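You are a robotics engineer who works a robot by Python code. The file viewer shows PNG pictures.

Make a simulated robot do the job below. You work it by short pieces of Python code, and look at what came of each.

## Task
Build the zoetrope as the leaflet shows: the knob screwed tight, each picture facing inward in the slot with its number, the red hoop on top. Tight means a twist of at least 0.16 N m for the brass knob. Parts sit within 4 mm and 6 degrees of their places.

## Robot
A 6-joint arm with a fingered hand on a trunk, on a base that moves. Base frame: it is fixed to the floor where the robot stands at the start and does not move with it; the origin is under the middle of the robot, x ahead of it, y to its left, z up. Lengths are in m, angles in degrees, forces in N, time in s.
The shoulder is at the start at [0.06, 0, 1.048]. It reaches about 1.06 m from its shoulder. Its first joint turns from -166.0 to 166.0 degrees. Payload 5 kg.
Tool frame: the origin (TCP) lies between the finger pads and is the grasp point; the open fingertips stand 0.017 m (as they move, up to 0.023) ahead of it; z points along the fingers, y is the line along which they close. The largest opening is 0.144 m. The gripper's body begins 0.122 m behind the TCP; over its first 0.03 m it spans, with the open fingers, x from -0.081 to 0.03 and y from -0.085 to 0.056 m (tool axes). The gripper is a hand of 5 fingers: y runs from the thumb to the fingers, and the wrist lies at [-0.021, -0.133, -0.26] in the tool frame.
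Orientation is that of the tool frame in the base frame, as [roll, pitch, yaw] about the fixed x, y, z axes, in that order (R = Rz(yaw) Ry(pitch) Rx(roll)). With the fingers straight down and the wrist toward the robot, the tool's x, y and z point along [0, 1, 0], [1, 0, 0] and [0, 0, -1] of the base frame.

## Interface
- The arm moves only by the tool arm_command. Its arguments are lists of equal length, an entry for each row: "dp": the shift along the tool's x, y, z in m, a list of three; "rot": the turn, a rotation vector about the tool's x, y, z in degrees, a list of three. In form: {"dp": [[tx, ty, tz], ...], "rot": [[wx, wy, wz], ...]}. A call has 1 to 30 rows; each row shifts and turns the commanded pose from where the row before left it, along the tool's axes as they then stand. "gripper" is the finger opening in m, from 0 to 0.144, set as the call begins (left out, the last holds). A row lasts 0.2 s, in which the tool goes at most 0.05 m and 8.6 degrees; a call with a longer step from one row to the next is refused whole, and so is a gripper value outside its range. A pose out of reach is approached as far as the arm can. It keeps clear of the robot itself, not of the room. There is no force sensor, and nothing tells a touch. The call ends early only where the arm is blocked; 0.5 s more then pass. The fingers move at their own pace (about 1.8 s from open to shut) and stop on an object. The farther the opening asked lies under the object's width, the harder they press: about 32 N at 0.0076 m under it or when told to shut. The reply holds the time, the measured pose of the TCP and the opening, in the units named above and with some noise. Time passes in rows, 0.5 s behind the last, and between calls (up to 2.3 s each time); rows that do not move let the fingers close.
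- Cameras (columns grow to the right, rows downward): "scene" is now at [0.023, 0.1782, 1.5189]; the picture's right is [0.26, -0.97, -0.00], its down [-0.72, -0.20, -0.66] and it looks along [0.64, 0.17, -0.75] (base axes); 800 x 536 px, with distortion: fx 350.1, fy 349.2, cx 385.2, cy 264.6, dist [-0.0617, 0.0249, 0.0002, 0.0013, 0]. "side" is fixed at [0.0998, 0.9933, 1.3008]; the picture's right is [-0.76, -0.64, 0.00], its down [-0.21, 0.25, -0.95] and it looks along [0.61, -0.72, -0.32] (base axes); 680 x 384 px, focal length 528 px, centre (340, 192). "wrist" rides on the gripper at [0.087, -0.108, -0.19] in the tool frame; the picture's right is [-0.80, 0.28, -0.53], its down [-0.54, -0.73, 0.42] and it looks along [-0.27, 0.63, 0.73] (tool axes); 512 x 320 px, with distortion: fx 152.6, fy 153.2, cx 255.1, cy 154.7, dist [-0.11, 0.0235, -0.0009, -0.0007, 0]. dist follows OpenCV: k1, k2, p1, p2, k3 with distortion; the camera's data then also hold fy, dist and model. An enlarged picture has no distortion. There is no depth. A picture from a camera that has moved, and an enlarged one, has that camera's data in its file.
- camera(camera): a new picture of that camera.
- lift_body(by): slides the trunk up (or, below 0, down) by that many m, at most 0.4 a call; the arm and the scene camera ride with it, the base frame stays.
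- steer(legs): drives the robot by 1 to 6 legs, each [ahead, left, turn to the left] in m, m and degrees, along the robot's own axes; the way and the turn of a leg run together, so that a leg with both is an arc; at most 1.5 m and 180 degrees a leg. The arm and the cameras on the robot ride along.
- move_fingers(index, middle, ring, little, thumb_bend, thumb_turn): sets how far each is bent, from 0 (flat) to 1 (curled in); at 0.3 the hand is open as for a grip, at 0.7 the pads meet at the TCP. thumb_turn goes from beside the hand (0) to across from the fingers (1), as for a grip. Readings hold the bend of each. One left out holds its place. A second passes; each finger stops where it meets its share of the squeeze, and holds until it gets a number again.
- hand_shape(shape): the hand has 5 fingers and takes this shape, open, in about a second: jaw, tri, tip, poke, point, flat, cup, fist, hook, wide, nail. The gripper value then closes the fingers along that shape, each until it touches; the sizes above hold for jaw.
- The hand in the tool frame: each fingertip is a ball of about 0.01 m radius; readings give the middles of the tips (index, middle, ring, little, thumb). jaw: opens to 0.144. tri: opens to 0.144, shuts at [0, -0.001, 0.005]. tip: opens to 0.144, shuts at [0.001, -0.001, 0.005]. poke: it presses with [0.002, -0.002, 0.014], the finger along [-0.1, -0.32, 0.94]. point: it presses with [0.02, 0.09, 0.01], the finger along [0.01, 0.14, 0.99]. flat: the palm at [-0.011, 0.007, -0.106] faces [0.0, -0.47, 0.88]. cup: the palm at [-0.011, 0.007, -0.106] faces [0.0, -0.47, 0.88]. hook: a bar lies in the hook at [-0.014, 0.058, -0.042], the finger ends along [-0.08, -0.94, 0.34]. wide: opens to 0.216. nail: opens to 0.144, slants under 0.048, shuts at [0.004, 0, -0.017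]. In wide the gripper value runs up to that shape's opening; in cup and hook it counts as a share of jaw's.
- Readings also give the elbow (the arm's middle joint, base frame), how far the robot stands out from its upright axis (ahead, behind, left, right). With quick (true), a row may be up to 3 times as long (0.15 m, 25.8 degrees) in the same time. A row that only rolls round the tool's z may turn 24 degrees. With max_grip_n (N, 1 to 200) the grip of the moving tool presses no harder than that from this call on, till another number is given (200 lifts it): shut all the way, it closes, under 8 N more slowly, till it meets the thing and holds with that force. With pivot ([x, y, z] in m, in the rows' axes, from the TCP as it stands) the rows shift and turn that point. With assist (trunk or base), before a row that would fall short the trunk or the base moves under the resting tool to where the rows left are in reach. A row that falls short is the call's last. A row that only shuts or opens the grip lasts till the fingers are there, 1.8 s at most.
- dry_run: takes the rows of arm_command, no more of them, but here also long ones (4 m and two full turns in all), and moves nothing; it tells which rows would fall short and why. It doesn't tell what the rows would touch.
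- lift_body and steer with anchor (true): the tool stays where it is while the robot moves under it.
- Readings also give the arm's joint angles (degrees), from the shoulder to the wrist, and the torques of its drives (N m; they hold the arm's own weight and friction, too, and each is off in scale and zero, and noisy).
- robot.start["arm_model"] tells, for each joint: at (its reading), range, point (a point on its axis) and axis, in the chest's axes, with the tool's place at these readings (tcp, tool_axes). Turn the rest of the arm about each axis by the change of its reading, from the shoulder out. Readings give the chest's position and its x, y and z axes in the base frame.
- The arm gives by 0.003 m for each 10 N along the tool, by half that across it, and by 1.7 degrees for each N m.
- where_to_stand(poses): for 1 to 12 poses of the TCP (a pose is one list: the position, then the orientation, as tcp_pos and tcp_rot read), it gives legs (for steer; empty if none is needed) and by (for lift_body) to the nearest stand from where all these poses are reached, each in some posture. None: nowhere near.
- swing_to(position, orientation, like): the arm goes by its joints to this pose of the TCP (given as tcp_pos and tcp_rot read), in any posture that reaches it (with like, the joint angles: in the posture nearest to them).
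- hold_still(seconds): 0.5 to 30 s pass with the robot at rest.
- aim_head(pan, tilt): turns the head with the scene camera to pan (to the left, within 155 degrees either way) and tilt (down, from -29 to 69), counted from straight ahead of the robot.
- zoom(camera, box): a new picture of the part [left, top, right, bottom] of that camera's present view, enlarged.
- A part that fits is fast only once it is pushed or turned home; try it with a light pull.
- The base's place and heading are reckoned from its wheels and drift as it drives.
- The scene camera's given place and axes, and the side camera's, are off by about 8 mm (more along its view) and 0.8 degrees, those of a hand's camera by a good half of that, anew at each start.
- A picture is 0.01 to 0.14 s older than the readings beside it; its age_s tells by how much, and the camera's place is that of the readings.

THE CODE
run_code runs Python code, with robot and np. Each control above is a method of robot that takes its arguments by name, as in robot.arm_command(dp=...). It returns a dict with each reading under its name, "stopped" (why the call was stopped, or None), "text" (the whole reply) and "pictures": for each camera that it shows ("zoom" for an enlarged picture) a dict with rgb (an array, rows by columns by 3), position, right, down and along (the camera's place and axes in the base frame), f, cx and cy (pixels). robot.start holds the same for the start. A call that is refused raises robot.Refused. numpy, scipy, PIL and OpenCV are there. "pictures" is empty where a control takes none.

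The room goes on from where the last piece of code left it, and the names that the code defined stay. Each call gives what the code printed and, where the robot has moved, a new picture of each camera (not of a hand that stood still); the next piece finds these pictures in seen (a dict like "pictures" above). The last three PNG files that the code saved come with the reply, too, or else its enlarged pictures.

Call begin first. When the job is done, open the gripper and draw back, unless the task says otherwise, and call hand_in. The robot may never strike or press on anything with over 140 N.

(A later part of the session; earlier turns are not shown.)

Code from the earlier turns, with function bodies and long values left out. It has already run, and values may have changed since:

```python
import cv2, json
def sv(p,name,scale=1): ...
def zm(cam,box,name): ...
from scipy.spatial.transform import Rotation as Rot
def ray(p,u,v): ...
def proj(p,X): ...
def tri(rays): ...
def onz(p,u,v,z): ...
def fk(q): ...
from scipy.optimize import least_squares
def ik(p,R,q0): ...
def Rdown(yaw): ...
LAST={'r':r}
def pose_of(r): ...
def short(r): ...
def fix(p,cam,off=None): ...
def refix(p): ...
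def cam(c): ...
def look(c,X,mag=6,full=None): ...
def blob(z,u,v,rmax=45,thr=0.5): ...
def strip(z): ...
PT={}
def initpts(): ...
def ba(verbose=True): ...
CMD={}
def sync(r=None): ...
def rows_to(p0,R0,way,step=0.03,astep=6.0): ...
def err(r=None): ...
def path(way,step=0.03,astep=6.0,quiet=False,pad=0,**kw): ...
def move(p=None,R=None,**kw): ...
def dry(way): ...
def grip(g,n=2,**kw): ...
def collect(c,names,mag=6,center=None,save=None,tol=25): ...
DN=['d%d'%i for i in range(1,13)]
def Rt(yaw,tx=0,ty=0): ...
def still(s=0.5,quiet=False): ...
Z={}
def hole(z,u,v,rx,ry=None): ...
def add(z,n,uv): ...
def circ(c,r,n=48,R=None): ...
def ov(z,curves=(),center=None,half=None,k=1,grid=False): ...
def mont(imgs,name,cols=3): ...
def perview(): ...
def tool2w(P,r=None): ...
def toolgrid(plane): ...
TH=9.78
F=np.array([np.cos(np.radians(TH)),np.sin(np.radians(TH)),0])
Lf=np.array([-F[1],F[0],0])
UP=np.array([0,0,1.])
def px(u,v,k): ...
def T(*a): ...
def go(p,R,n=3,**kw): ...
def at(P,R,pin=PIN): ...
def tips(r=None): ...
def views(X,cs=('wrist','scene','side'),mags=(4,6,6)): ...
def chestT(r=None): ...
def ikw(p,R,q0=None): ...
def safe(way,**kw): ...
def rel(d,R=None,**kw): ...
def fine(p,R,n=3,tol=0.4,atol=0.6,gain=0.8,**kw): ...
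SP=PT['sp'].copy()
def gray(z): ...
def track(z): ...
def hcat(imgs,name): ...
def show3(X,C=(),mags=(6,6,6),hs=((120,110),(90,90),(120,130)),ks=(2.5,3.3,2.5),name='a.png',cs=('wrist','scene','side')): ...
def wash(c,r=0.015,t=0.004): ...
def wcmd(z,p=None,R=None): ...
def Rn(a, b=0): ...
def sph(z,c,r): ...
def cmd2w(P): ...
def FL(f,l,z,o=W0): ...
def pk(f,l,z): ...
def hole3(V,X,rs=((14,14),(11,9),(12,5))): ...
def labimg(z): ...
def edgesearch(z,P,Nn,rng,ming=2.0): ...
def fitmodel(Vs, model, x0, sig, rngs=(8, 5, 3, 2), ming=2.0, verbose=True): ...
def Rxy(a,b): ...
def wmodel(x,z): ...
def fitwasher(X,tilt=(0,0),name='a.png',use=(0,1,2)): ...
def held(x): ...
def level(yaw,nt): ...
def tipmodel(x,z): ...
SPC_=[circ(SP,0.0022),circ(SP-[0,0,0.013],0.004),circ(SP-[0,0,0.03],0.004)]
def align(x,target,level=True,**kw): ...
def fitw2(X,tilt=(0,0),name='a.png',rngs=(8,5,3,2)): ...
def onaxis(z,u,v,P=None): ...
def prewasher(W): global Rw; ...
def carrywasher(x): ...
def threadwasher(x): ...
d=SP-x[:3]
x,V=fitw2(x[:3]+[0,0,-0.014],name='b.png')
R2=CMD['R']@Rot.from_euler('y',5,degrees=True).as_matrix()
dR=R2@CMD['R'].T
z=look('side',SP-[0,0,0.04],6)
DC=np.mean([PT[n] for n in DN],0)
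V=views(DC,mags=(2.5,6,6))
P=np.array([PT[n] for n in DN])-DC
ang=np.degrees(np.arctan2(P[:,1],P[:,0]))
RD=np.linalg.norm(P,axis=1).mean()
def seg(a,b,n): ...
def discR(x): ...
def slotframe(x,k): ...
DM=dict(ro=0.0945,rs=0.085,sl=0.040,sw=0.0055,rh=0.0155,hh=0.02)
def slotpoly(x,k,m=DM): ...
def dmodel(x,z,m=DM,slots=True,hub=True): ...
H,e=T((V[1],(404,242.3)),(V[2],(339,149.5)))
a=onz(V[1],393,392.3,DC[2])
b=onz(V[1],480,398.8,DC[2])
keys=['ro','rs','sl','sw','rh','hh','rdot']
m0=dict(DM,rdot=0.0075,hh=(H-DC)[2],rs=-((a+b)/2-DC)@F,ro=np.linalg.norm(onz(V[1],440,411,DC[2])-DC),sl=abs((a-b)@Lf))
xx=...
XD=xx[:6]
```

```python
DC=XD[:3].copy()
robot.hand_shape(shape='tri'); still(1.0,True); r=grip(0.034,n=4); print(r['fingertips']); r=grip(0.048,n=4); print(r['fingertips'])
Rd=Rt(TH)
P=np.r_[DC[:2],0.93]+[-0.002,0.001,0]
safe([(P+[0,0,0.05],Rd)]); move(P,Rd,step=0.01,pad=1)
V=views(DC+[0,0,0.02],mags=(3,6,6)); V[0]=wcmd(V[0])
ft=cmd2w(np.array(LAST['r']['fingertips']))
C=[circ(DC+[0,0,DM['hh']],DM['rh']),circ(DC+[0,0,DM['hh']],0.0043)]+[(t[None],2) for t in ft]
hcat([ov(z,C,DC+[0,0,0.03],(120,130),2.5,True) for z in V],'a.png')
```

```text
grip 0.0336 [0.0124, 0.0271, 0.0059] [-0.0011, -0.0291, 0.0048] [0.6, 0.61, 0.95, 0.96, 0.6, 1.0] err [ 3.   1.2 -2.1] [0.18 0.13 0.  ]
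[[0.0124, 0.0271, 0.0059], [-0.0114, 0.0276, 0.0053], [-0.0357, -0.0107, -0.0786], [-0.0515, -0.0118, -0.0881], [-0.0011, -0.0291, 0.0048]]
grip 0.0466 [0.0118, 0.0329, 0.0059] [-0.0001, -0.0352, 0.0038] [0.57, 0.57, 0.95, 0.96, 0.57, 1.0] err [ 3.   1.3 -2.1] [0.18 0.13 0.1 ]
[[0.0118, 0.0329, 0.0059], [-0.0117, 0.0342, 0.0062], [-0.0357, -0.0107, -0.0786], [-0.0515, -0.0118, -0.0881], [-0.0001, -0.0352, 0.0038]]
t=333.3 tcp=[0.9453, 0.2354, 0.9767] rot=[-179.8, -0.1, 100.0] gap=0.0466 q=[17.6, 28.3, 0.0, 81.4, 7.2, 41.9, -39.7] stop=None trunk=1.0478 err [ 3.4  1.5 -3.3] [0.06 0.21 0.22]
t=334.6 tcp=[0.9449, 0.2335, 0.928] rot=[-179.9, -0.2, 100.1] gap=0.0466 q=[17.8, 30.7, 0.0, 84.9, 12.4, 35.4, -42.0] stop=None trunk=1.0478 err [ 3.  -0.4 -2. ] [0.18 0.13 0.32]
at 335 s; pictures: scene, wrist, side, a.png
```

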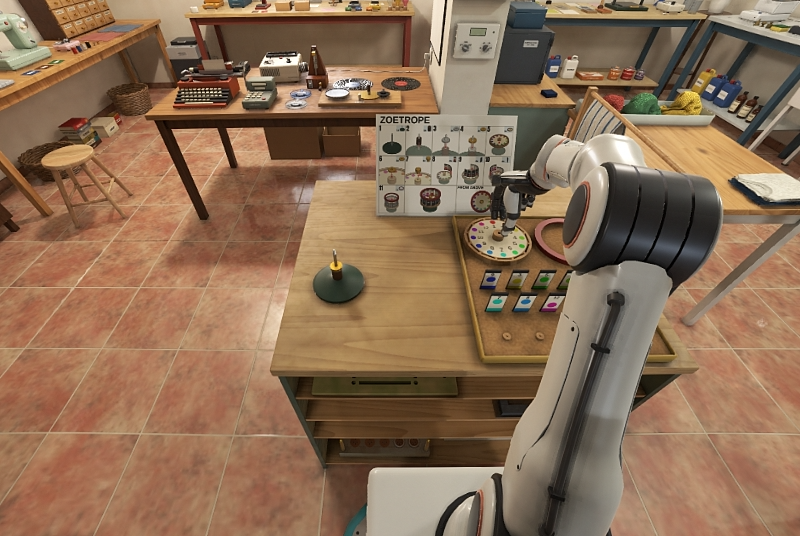

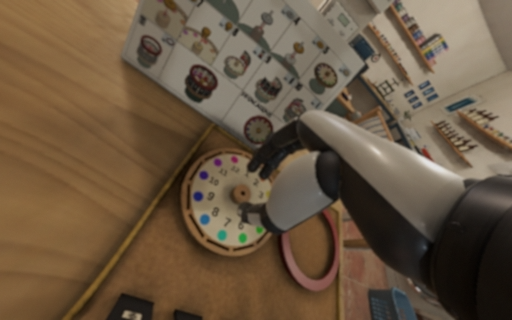

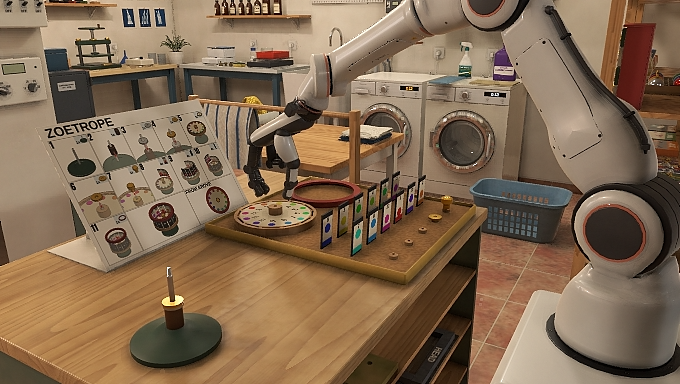

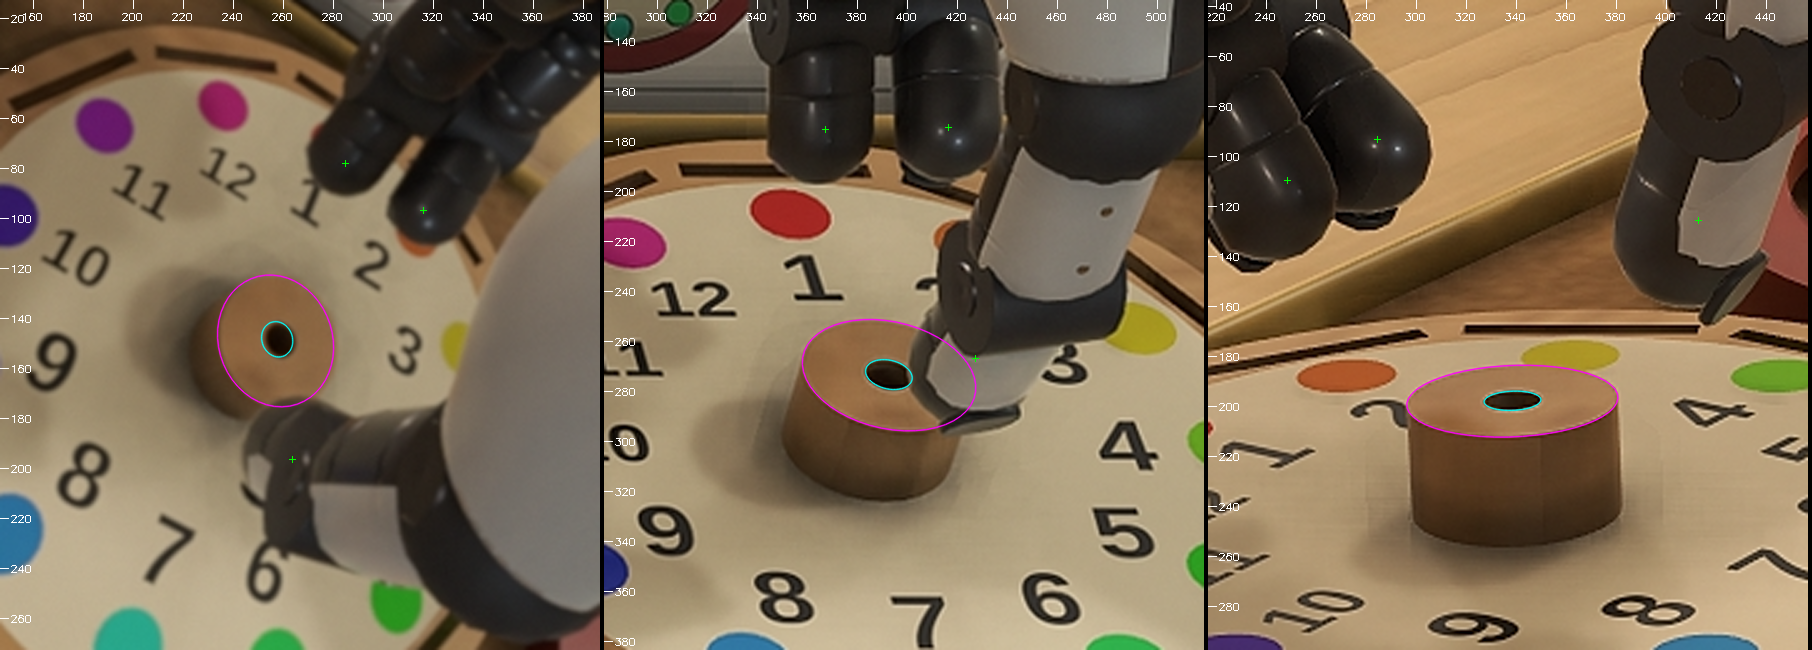

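```python
P=at(DC,Rd,np.array([0,0.0015,0])); P[2]=0.8945
move(P,Rd,step=0.008); print(LAST['r']['joint torques'])
for i in range(3):
    r=rel([0,0,-0.0014]); print(CMD['p'][2].round(4),r['joint torques'])
r=grip(0.0,n=8,max_grip_n=15); print(r['fingertips'],r['joint torques'])
rel([0,0,0.015],step=0.003); r=still(1); print(r['finger_gap'],r['joint torques'])
def dots(V,x,tol=25):
    out=[]
    for z in V:
        for k in range(1,13):
            uv=proj(z,x[:3]+slotframe(x,k)[:,0]*RD)[0]; b=blob(z,*uv,rmax=60)
            if b and b['fill']>0.992 and b['area']>60 and np.hypot(*b['c'][1:])>18 and np.linalg.norm(b['uv']-uv)<tol:
                Q=proj(z,circ(x[:3]+slotframe(x,k)[:,0]*RD,DM['rdot'],24,discR(x))); A=cv2.contourArea(Q.astype(np.float32))
                if 0.85<b['area']/A<1.15: out.append((z,k,b['uv']))
    return out
def fitdisc(x0,V=None,sig=(.003,.003,.003,.05,.05,.3),name='a.png',show=True,mags=(5,3.2),rngs=(4,3,2)):
    x0=np.array(x0,float); V=V or views(x0[:3],cs=('scene','side'),mags=mags); x=x0; sig=np.array(sig)
    for it in range(2):
        D=dots(V,x)
        if len(D)<3: print('few dots',len(D)); break
        f=lambda y:np.r_[np.concatenate([proj(z,(x0+y*sig)[:3]+slotframe(x0+y*sig,k)[:,0]*RD)[0]-uv for z,k,uv in D]),y*0.3]
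        s=least_squares(f,(x-x0)/sig,loss='soft_l1'); x=x0+s.x*sig
    print('dots',[(z['cam'][:2],k) for z,k,_ in D].__len__(),'res',np.abs(s.fun[:-6]).mean().round(2) if len(D)>=3 else None)
    if show: hcat([ov(z,[(c,1) for c in dmodel(x,z)]+[(c,0) for c in SPC_]) for z in V],name)
    print('disc',x[:3].round(4),'rel tip',((x[:3]-SP)*1000).round(2),'tilt,angle',np.degrees(x[3:]).round(2)); return x,V
xd,V=fitdisc(XD+[0,0,0.013,0,0,0],mags=(6,6))
```

```text
t=335.9 tcp=[0.9436, 0.2329, 0.8929] rot=[-179.9, -0.2, 100.1] gap=0.0466 q=[17.9, 33.0, 0.0, 86.7, 16.5, 31.1, -44.2] stop=None trunk=1.0478 err [ 1.2  0.2 -1.6] [0.18 0.13 0.32]
[0.11, -32.8, 1.47, -13.93, 0.75, -1.72, 0.22]
0.8931 [0.47, -31.91, 1.45, -14.28, 0.78, -1.72, 0.2]
0.8917 [0.79, -30.37, 1.4, -13.5, 0.54, -1.62, 0.1]
0.8903 [0.33, -29.35, 1.34, -12.86, 0.36, -1.46, 0.18]
grip 0.0212 [0.0121, 0.0194, 0.0066] [0.0002, -0.0253, 0.0035] [0.65, 0.67, 0.99, 1.0, 0.62, 1.0] err [ 2.7 -0.7 -0.1] [0.28 0.15 0.22]
[[0.0121, 0.0194, 0.0066], [-0.0136, 0.0169, 0.0052], [-0.0358, -0.0094, -0.0876], [-0.0509, -0.009, -0.0964], [0.0002, -0.0253, 0.0035]] [0.2, -29.28, 1.25, -12.29, 0.54, -1.51, 0.17]
still [0.9455, 0.2325, 0.9062] [-179.9, -0.2, 100.1] err [ 3.1 -0.2  0.9] [0.18 0.13 0.32]
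0.0127 [0.14, -31.34, 1.36, -14.24, 0.7, -1.65, 0.22]
few dots 1
dots 1 res None
disc [0.9439 0.2329 0.8855] rel tip [ 219.69 -407.39  -75.63] tilt,angle [-0.11  0.3   9.97]
at 342 s; pictures: scene, wrist, side, a.png
```

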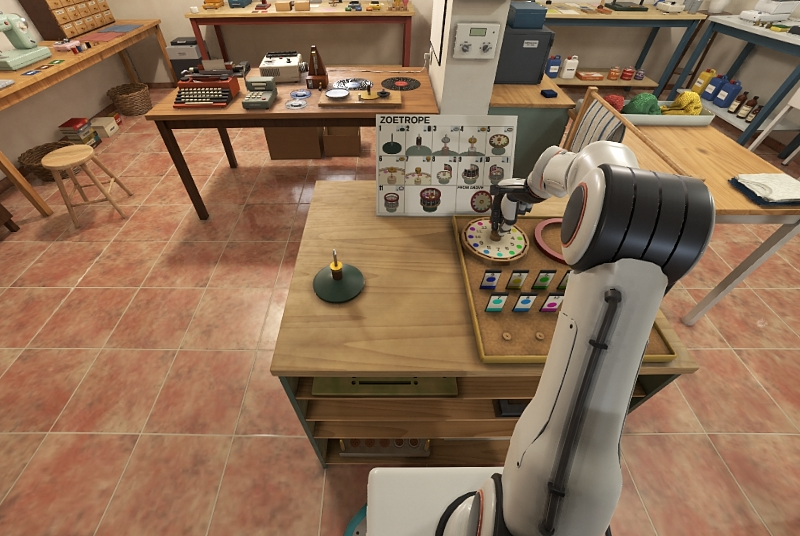

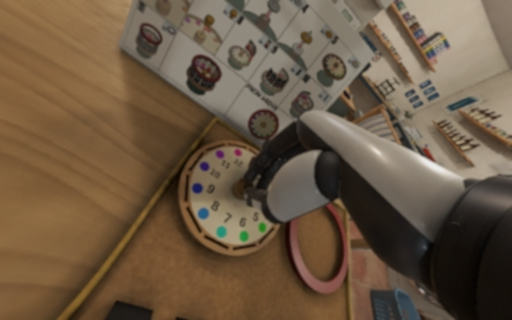

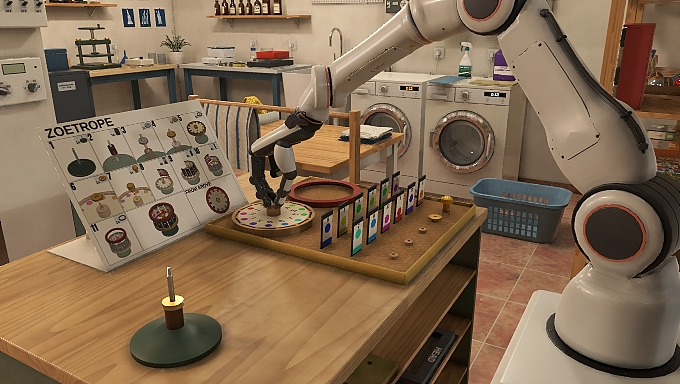

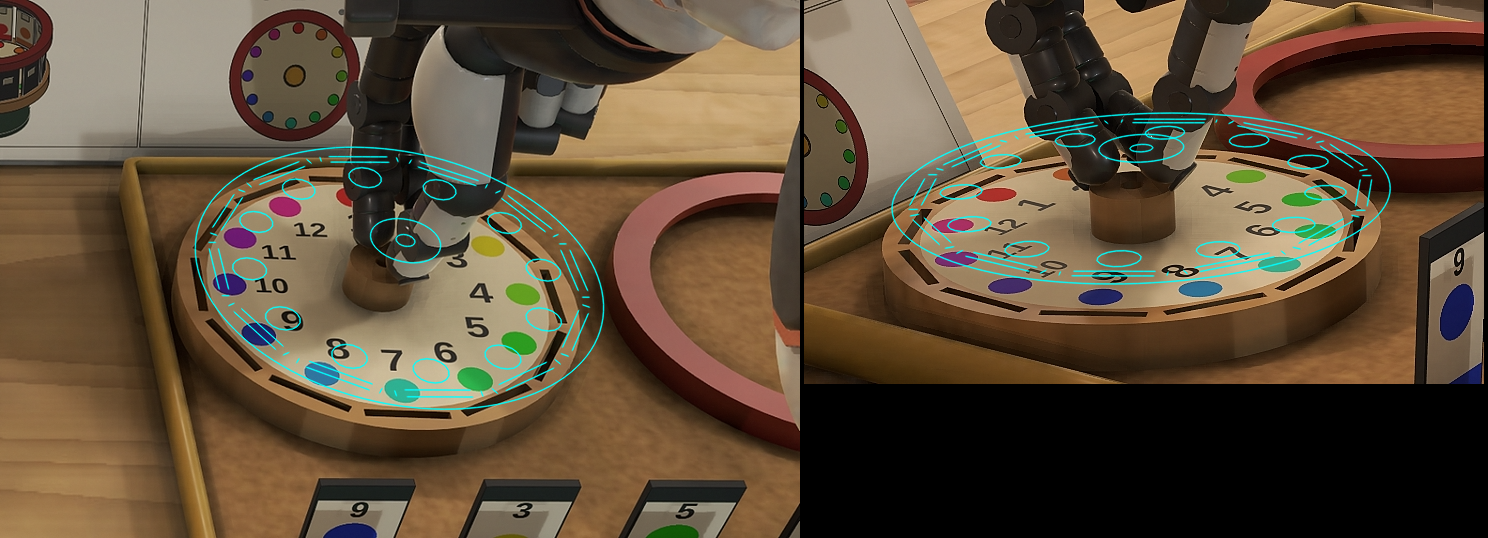

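```python
print(LAST['r']['fingertips'],LAST['r']['bend'])
V=show3(DC+[0,0,0.02],hs=((120,130),)*3,ks=(2.5,)*3,mags=(4,6,6),name='b.png')
grip(0.05,n=4); rel([0,0,0.02],step=0.01)
xd,V=fitdisc(XD+[-0.005,0.007,0,0,0,np.radians(-2)],mags=(6,6))
```

```text
[[0.0113, 0.0128, 0.0055], [-0.0133, 0.007, 0.0018], [-0.0358, -0.0054, -0.0932], [-0.0525, -0.0088, -0.1006], [-0.0002, -0.0113, 0.0021]] [0.69, 0.71, 1.0, 1.0, 0.66, 1.0]
grip 0.0479 [0.0122, 0.0343, 0.0061] [0.0004, -0.0367, 0.0039] [0.56, 0.56, 0.95, 0.96, 0.56, 1.0] err [ 2.   0.1 -1.5] [0.18 0.13 0.32]
dots 22 res 0.2
disc [0.9428 0.2395 0.8728] rel tip [ 218.62 -400.78  -88.34] tilt,angle [-0.09  0.34  7.48]
at 345 s; pictures: scene, wrist, side, b.png, a.png
```

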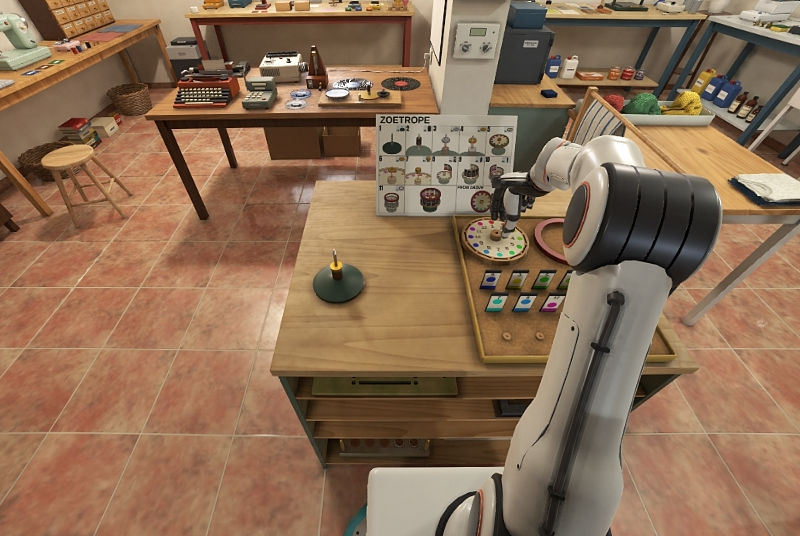

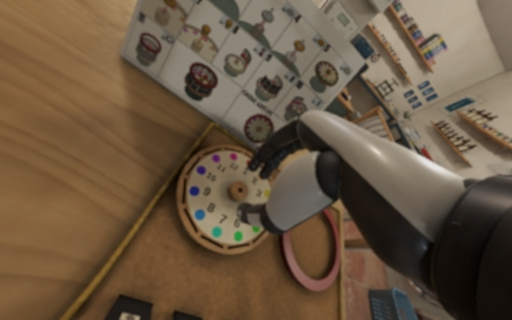

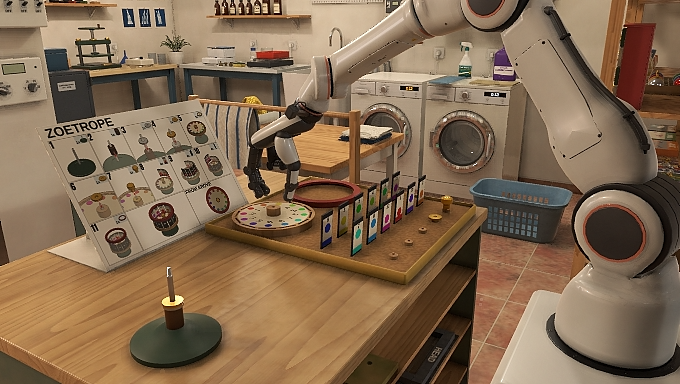

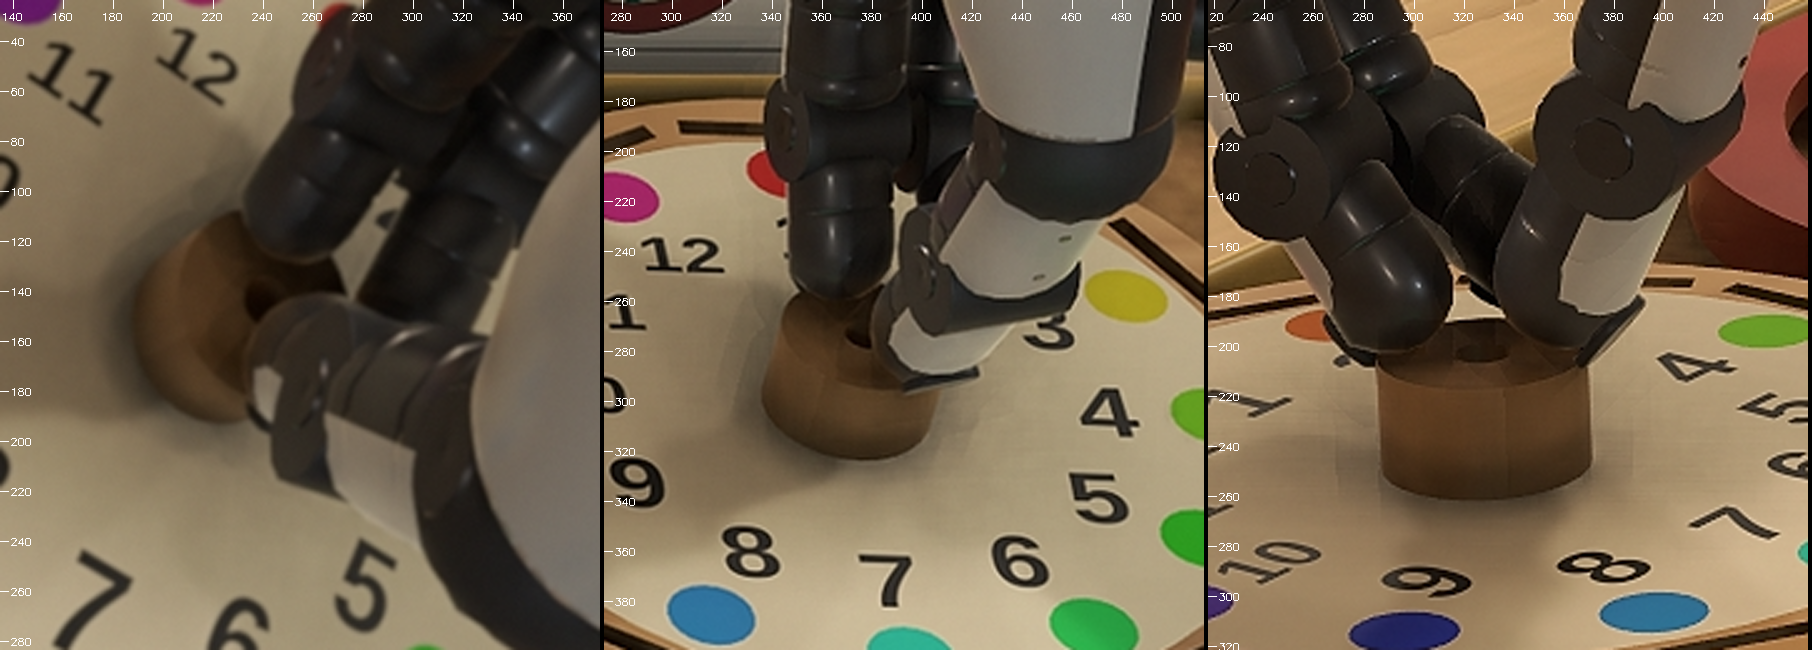

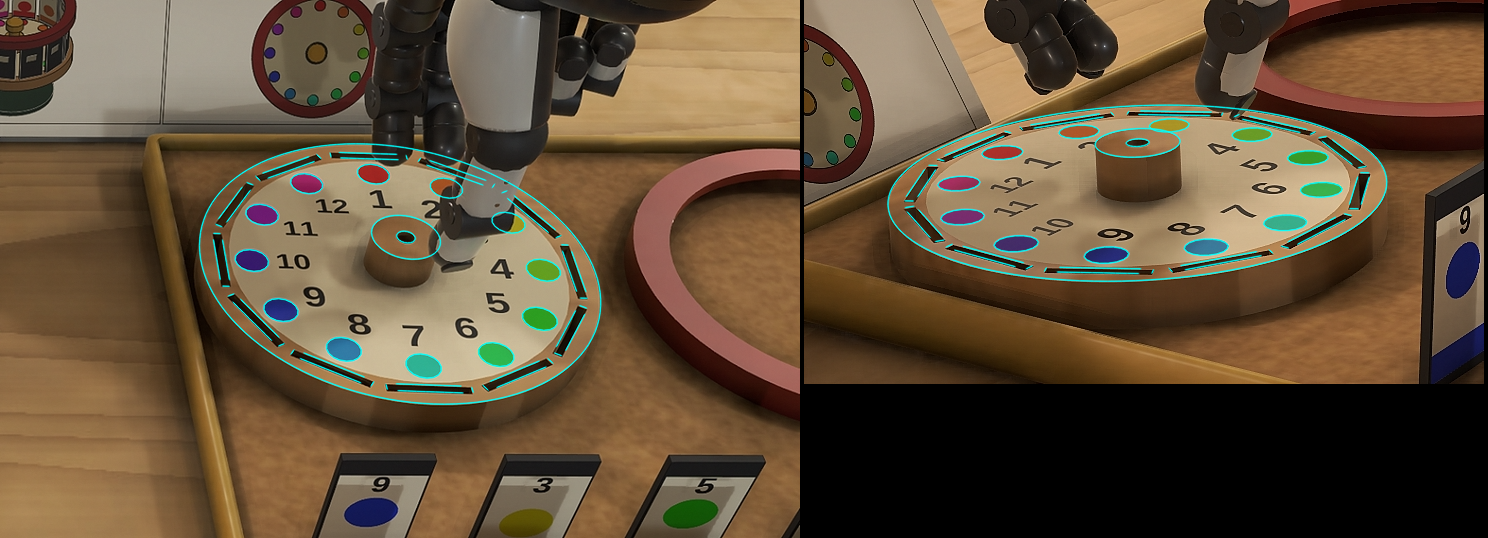

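```python
DC=xd[:3].copy(); XD=xd.copy()
rel([0,0,0.02],step=0.01); robot.hand_shape(shape='tip'); still(1,True); grip(0.046,n=4)
P=at(DC,Rd,np.array([0,0.0,0]))+[-0.001,0,0]; P[2]=0.899
move(P+[0,0,0.02],Rd,step=0.01,quiet=True); move(P,Rd,step=0.005,quiet=True); t0=np.array(LAST['r']['joint torques']); print(t0)
for i in range(7):
    r=rel([0,0,-0.0012]); d=np.array(r['joint torques'])-t0; print(CMD['p'][2].round(4),d.round(1),r['fingertips'][0],r['fingertips'][4])
    if d[1]>1.2 and d[3]>0.4: break
V=show3(DC+[0,0,0.015],hs=((120,130),(120,100),(130,100)),ks=(2.5,)*3,mags=(4,6,6),name='a.png')
```

```text
grip 0.0459 [0.0002, 0.0327, 0.0051] [-0.0006, -0.0344, 0.0048] [0.57, 0.93, 0.95, 0.96, 0.58, 1.0] err [ 2.8 -0.8 -0.8] [0.18 0.13 0.32]
[  0.56 -32.49   1.43 -14.23   0.75  -1.73   0.16]
0.8978 [-0.2  0.3  0.   0.2 -0.   0.   0. ] [0.0002, 0.0327, 0.0051] [-0.0006, -0.0344, 0.0048]
0.8966 [-0.1  0.3  0.1  0.  -0.   0.   0. ] [0.0002, 0.0327, 0.0051] [-0.0006, -0.0344, 0.0048]
0.8954 [-0.2  0.2 -0.1  0.  -0.1 -0.   0.1] [0.0002, 0.0327, 0.0051] [-0.0006, -0.0344, 0.0048]
0.8942 [-0.1  0.4  0.   0.  -0.1 -0.   0. ] [0.0002, 0.0327, 0.0051] [-0.0006, -0.0344, 0.0048]
0.893 [ 0.   0.3 -0.1  0.  -0.1  0.   0. ] [0.0002, 0.0327, 0.0051] [-0.0006, -0.0344, 0.0048]
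0.8918 [-0.   1.5  0.1  0.4 -0.2  0.2 -0. ] [0.0002, 0.0327, 0.0051] [-0.0006, -0.0344, 0.0048]
at 355 s; pictures: scene, wrist, side, a.png
```

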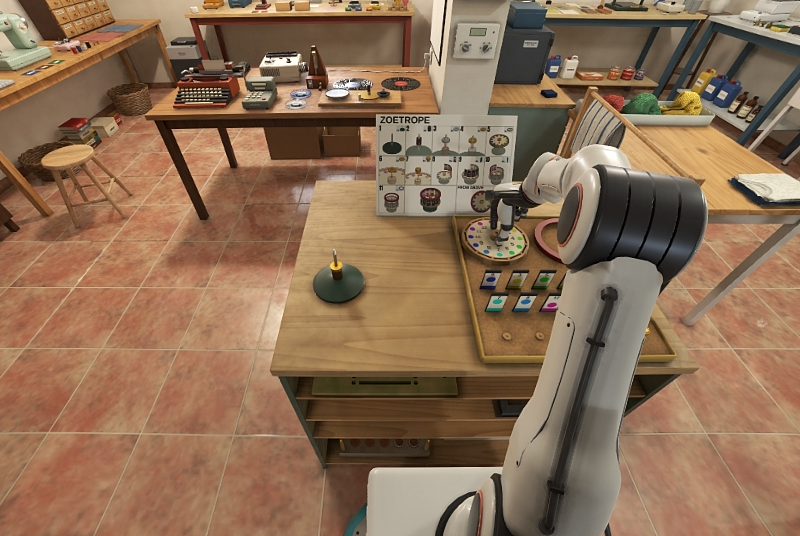

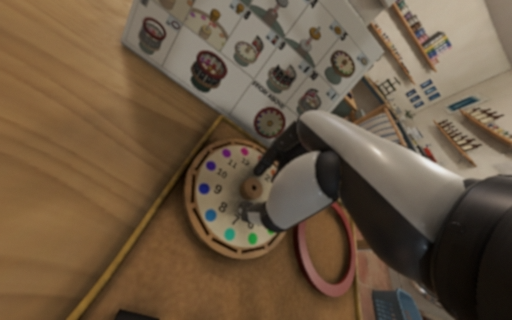

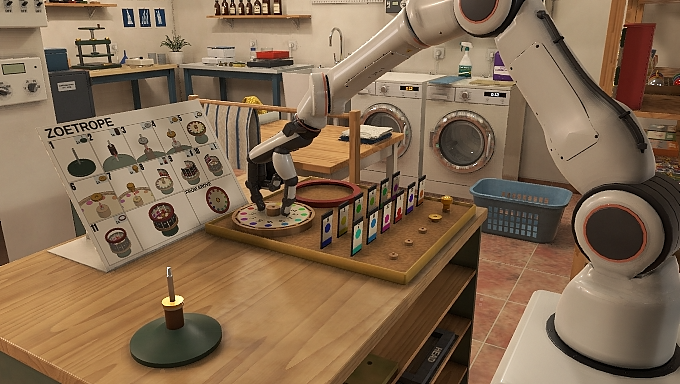

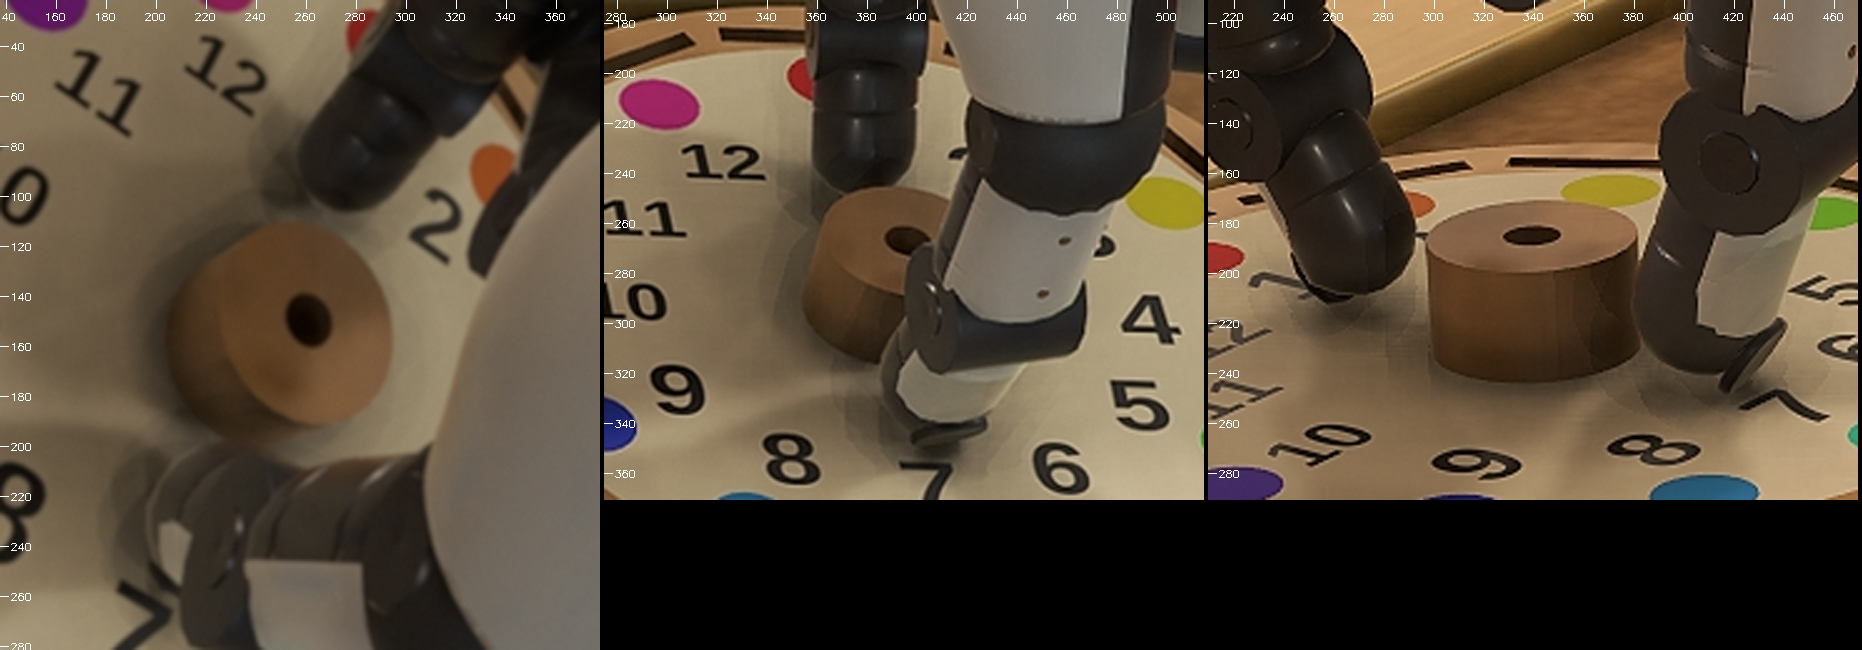

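```python
rel([0,0,0.0008])
r=grip(0.0,n=8,max_grip_n=8); print(r['joint torques'])
ims=[]
def snap(X,h=(130,100),k=2.4,c='side'): 
    z=look(c,X,6); return z,ov(z,[],X,h,k,True)
z,i=snap(DC+[0,0,0.015]); ims.append(i); xd,_=fitdisc(XD,V=[z],show=False,sig=(.002,.002,.004,.05,.05,.1))
for k in range(2):
    r=rel([0,0,0.002],step=0.001); print(r['finger_gap'],r['fingertips'][0],r['fingertips'][4],r['joint torques'])
    z,i=snap(DC+[0,0,0.015]); ims.append(i); xd,_=fitdisc(xd,V=[z,look('scene',DC,6)],show=False,sig=(.002,.002,.004,.05,.05,.1))
hcat(ims,'a.png')
```

```text
grip 0.0206 [0.0009, 0.0197, 0.0062] [-0.0002, -0.0251, 0.0039] [0.63, 0.97, 0.99, 1.0, 0.62, 1.0] err [ 2.6  0.1 -0.4] [ 0.12 -0.08  0.22]
[0.54, -29.81, 1.32, -12.33, 0.27, -1.05, 0.19]
dots 10 res 0.03
disc [0.942  0.2403 0.8732] rel tip [ 217.8  -400.04  -87.93] tilt,angle [-0.1   0.4   7.56]
0.0208 [0.0009, 0.0197, 0.0062] [-0.0002, -0.0251, 0.0039] [0.44, -33.94, 1.39, -14.7, 0.61, -1.67, 0.25]
dots 20 res 0.19
disc [0.9426 0.2396 0.8729] rel tip [ 218.35 -400.7   -88.27] tilt,angle [-0.09  0.36  7.43]
0.0189 [0.0004, 0.017, 0.0052] [0.0004, -0.0229, 0.0036] [0.1, -34.59, 1.41, -15.31, 0.72, -1.81, 0.31]
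dots 20 res 0.21
disc [0.9418 0.2395 0.8734] rel tip [ 217.55 -400.84  -87.75] tilt,angle [-0.22  0.33  3.17]
at 360 s; pictures: scene, wrist, side, a.png
```

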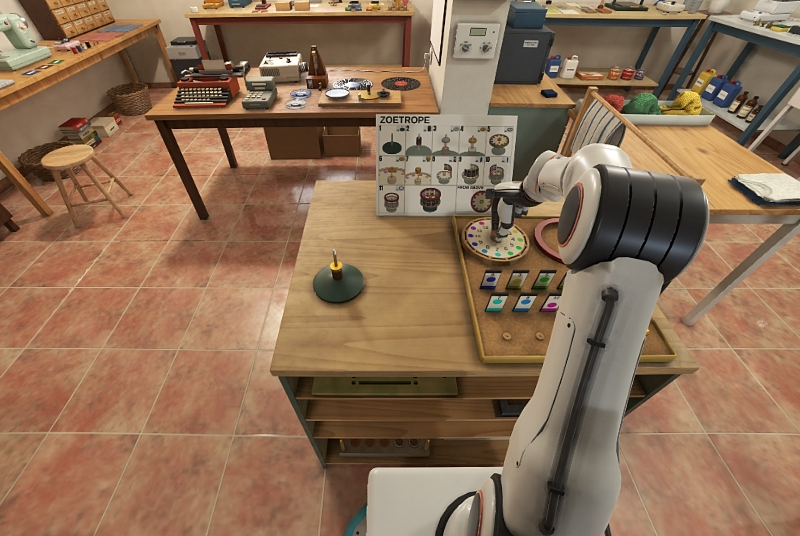

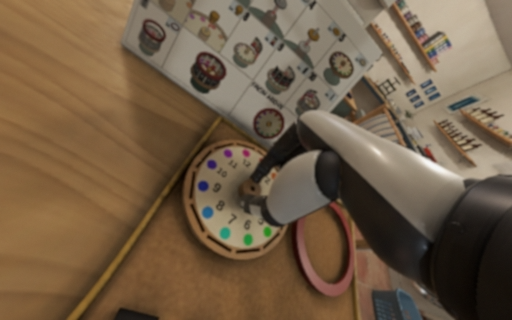

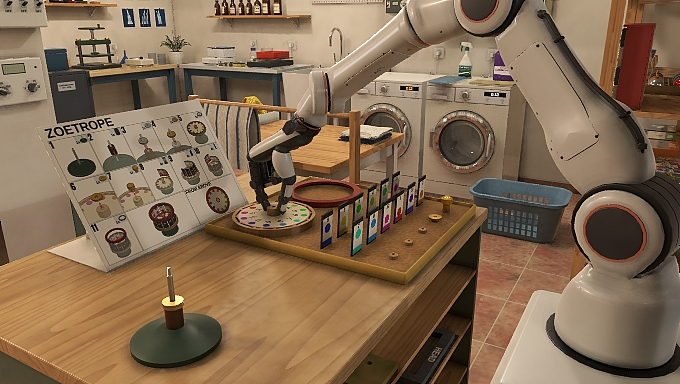

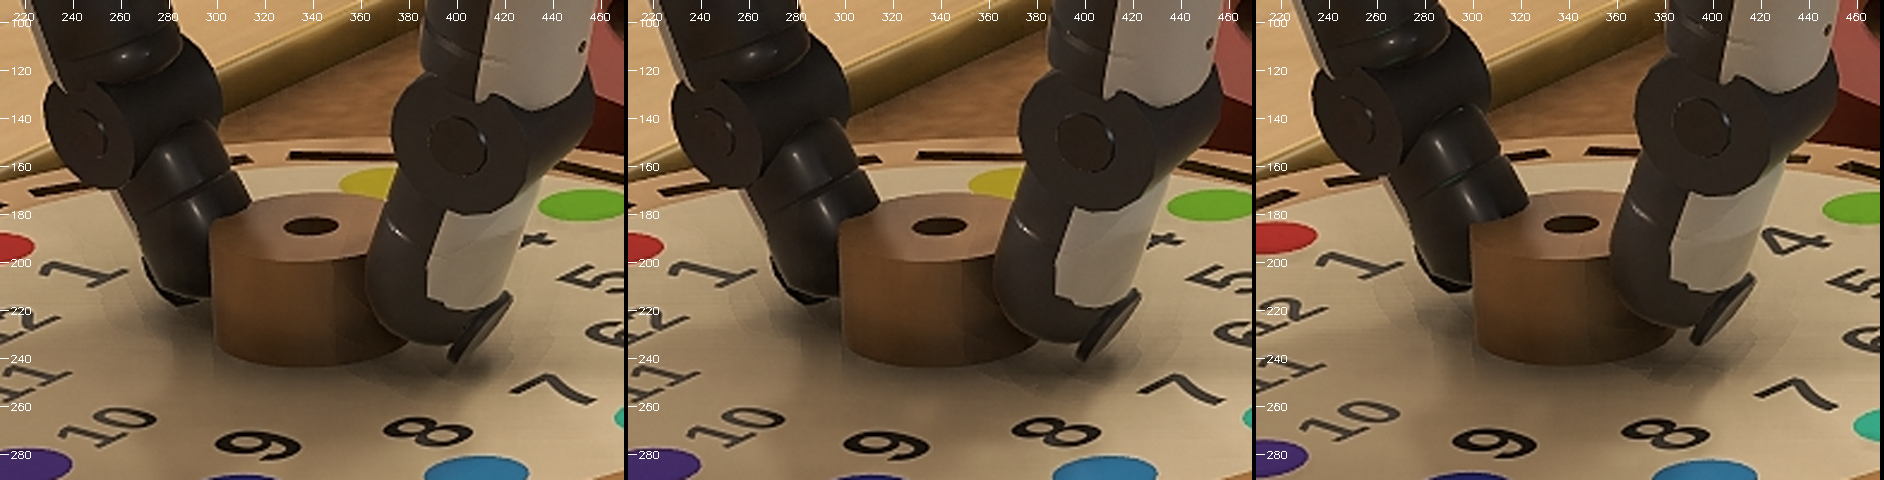

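```python
ims=[]
for k in range(2):
    r=rel([0,0,0.002],step=0.001); print(r['finger_gap'],r['fingertips'][0],r['fingertips'][4],r['joint torques'])
    z,i=snap(DC+[0,0,0.015]); ims.append(i); xd,_=fitdisc(xd,V=[z,look('scene',DC,6)],show=False,sig=(.002,.002,.004,.05,.05,.1))
r=still(2); z,i=snap(DC+[0,0,0.015]); ims.append(i); xd,_=fitdisc(xd,V=[z,look('scene',DC,6)],show=False,sig=(.002,.002,.004,.05,.05,.1))
hcat(ims,'a.png')
```

```text
0.019 [0.0004, 0.017, 0.0052] [0.0004, -0.0229, 0.0036] [0.47, -34.79, 1.26, -16.09, 0.72, -1.75, 0.28]
dots 20 res 0.19
disc [0.9416 0.2395 0.8748] rel tip [ 217.36 -400.83  -86.38] tilt,angle [-0.09  0.88  3.23]
0.019 [0.0004, 0.017, 0.0052] [0.0004, -0.0229, 0.0036] [0.25, -34.26, 1.49, -15.91, 0.74, -1.83, 0.32]
dots 20 res 0.19
disc [0.9418 0.2393 0.8775] rel tip [ 217.55 -401.04  -83.68] tilt,angle [-0.21  0.82  3.23]
still [0.9447, 0.2386, 0.9] [-179.9, -0.2, 100.1] err [ 2.9 -0.9 -0.6] [0.18 0.13 0.32]
dots 20 res 0.21
disc [0.9416 0.2393 0.8773] rel tip [ 217.34 -400.96  -83.82] tilt,angle [-0.17  0.88  3.25]
at 363 s; pictures: scene, wrist, side, a.png
```

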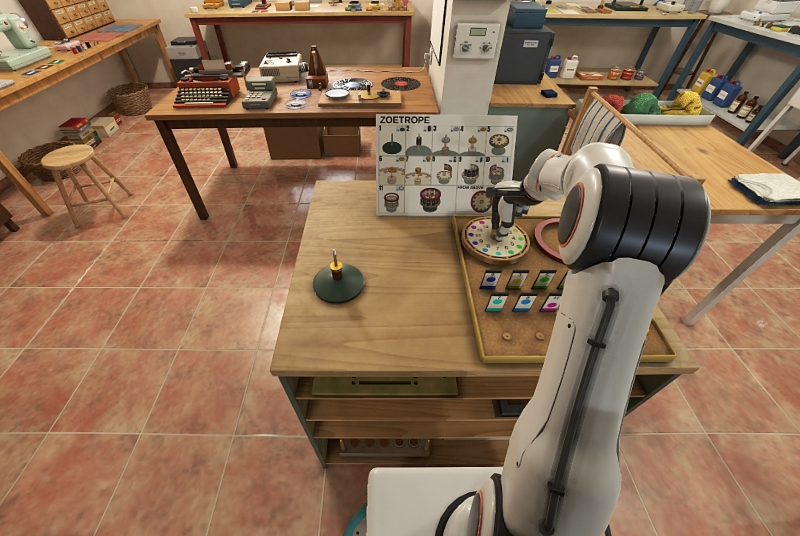

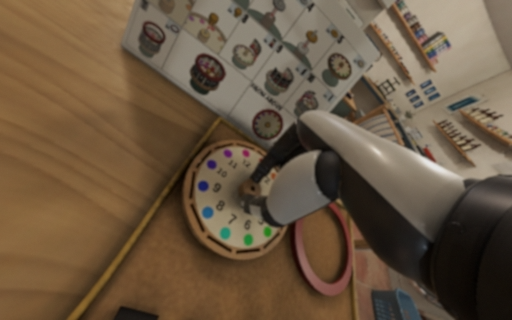

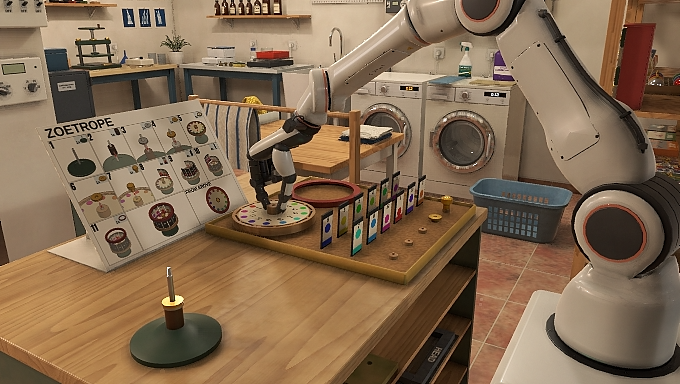

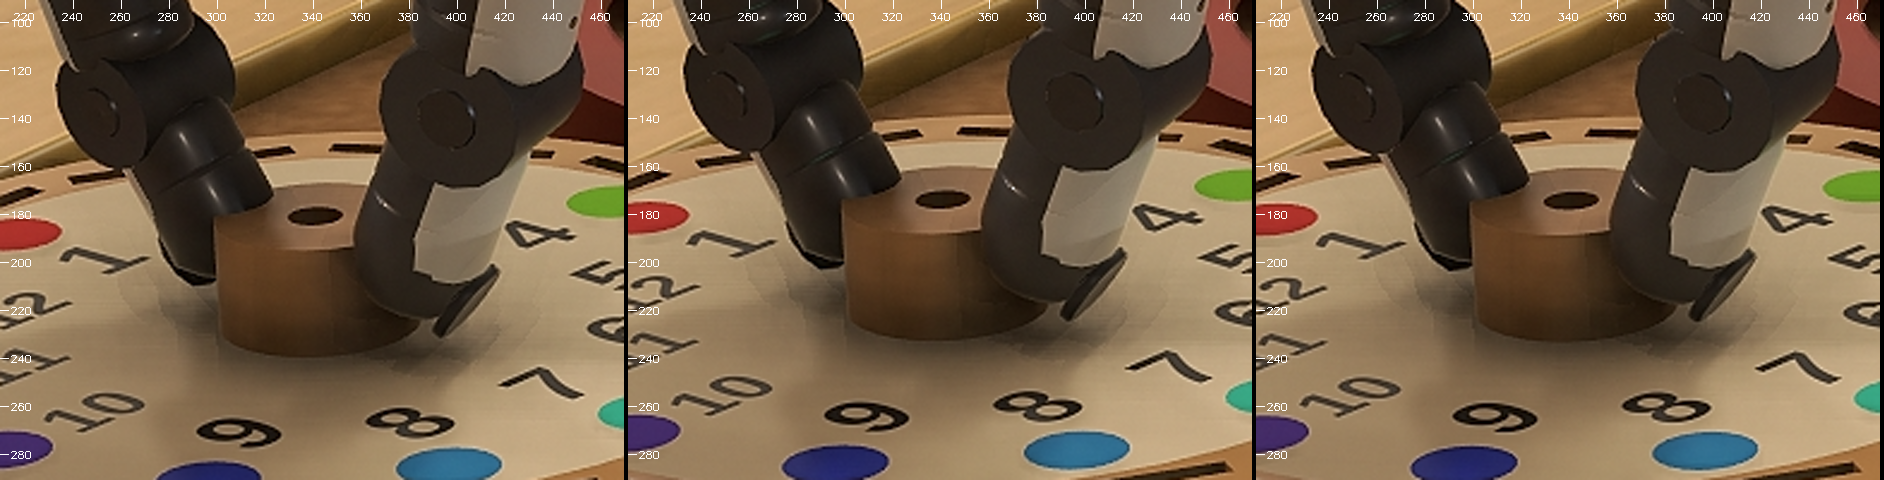

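```python
ctd=CMD['R'].T@(xd[:3]-CMD['p']); print(ctd)
rel([0,0,0.008],step=0.008); rel([0,0,-0.006],step=0.006); r=still(0.5,True); print(r['finger_gap'])
xd,V=fitdisc(xd+[0,0,0.002,0,0,0],mags=(6,6),show=False); c2=CMD['R'].T@(xd[:3]-CMD['p']); print(c2)
assert abs(c2[2]-ctd[2])<0.0012
rel([0,0,0.025],step=0.005)
safe([(CMD['p']+0.2*Lf-0.03*F,Rd)],step=0.012)
Rdt=CMD['R'].T@discR(xd)
def discpred():
    R=CMD['R']@Rdt; n=R[:,2]; a,b=-n[1],n[0]; Rz=Rxy(a,b).T@R; return np.r_[cmd2w(ctd)[0],a,b,np.arctan2(Rz[1,0],Rz[0,0])]
xd,V=fitdisc(discpred(),mags=(5,4)); print(CMD['R'].T@(xd[:3]-CMD['p']),LAST['r']['finger_gap'])
```

```text
[-0.00013486 -0.00029878  0.02327504]
0.019
dots 20 res 0.21
disc [0.9413 0.2394 0.8802] rel tip [ 217.08 -400.93  -80.9 ] tilt,angle [-0.26  0.91  3.17]
[-6.03413909e-05 -5.58025300e-04  2.23524852e-02]
t=370.5 tcp=[0.8796, 0.4316, 0.9268] rot=[-179.9, -0.2, 100.0] gap=0.0196 q=[-2.3, 22.1, 0.0, 98.3, -10.0, 26.3, -1.5] stop=None trunk=1.0489 err [ 1.3  0.1 -0.8] [0.18 0.13 0.22]
dots 21 res 0.16
disc [0.8765 0.4318 0.905 ] rel tip [ 152.33 -208.54  -56.12] tilt,angle [-1.07  1.33  2.6 ]
[ 0.00053986 -0.00168366  0.02256955] 0.0196
at 370 s; pictures: scene, wrist, side, a.png
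```

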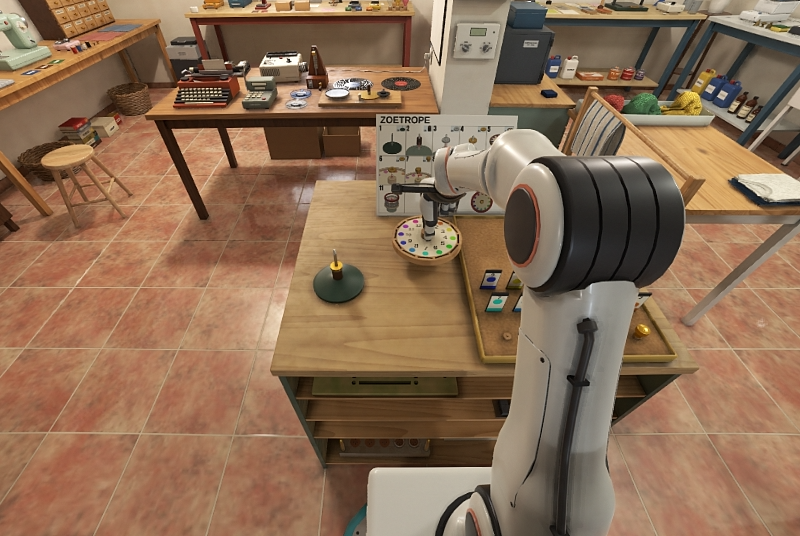

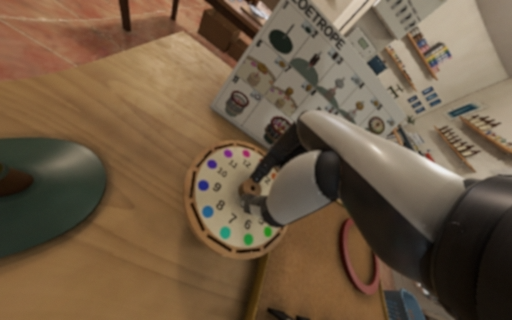

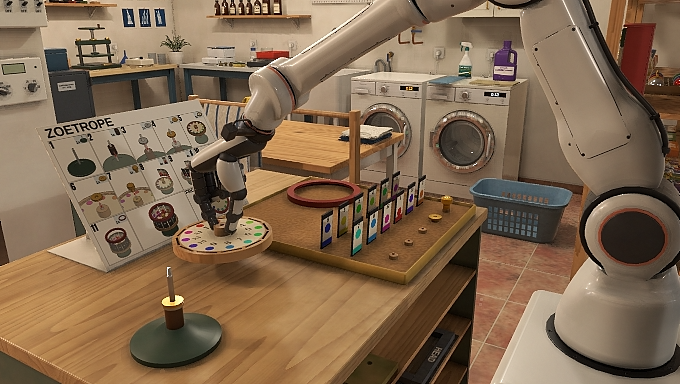

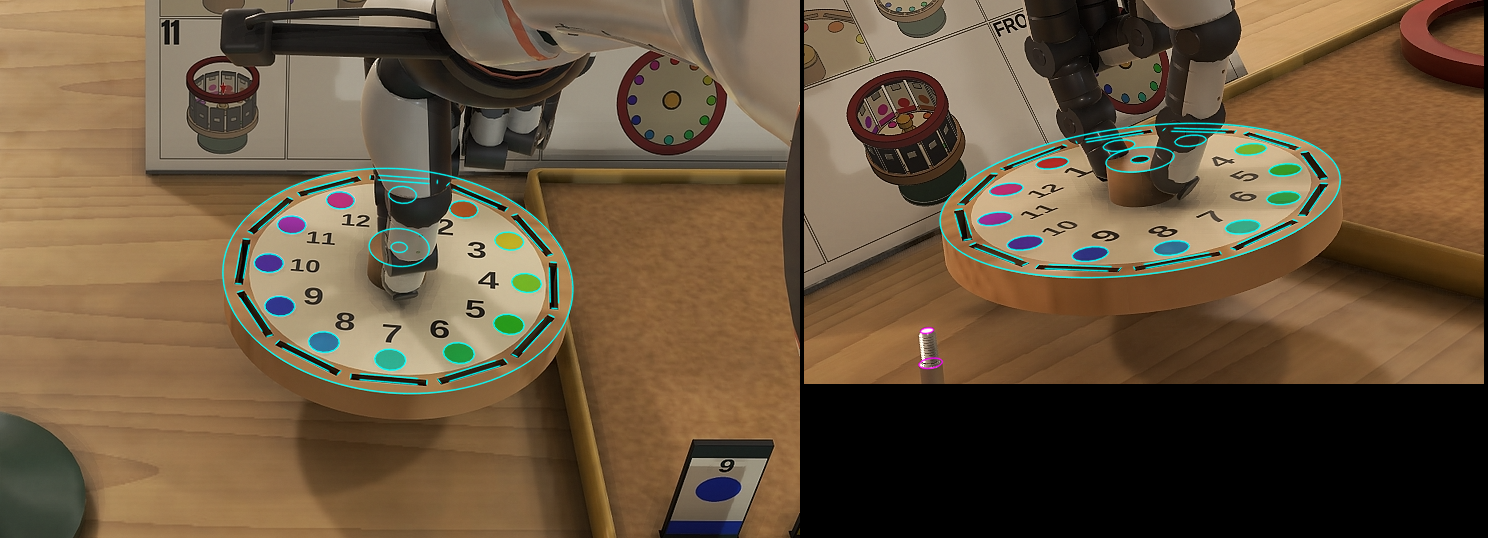

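```python
ctd=CMD['R'].T@(xd[:3]-CMD['p']); Rdt=CMD['R'].T@discR(xd)
Rp=level(50,Rdt[:,2])
rel([0,0,0.10],step=0.008)
safe([(at(SP+[0.001,0.002,0.045],Rp,ctd),Rp)],step=0.012,astep=2.5)
move(at(SP+[0.001,0.002,0.025],Rp,ctd),Rp,step=0.005,pad=2)
xd,V=fitdisc(discpred(),mags=(4.5,2.8)); print(CMD['R'].T@(xd[:3]-CMD['p']),LAST['r']['finger_gap'])
def holebot(x): return x[:3]-discR(x)@UP*0.016
print((holebot(xd)-SP)*1000)
```

```text
t=378.3 tcp=[0.7257, 0.6432, 1.0267] rot=[178.9, -1.0, 140.5] gap=0.0196 q=[-19.6, 10.6, 0.0, 99.3, 12.2, 41.9, -45.7] stop=None trunk=1.0477 err [-0.9  0.6 -2. ] [-0.19  0.38  0.5 ]
t=379.6 tcp=[0.7265, 0.6429, 1.0078] rot=[178.8, -1.0, 140.3] gap=0.0196 q=[-19.5, 11.6, 0.0, 100.9, 14.7, 39.2, -47.0] stop=None trunk=1.0477 err [-0.1  0.3 -0.9] [-0.11  0.32  0.29]
dots 19 res 0.38
disc [0.7253 0.6416 0.9869] rel tip [ 1.11  1.3  25.72] tilt,angle [ 0.29  0.84 42.21]
[ 1.74412228e-05 -2.12943119e-03  2.18286476e-02] 0.0196
[0.87428396 1.38296356 9.72334789]
at 380 s; pictures: scene, wrist, side, a.png
```

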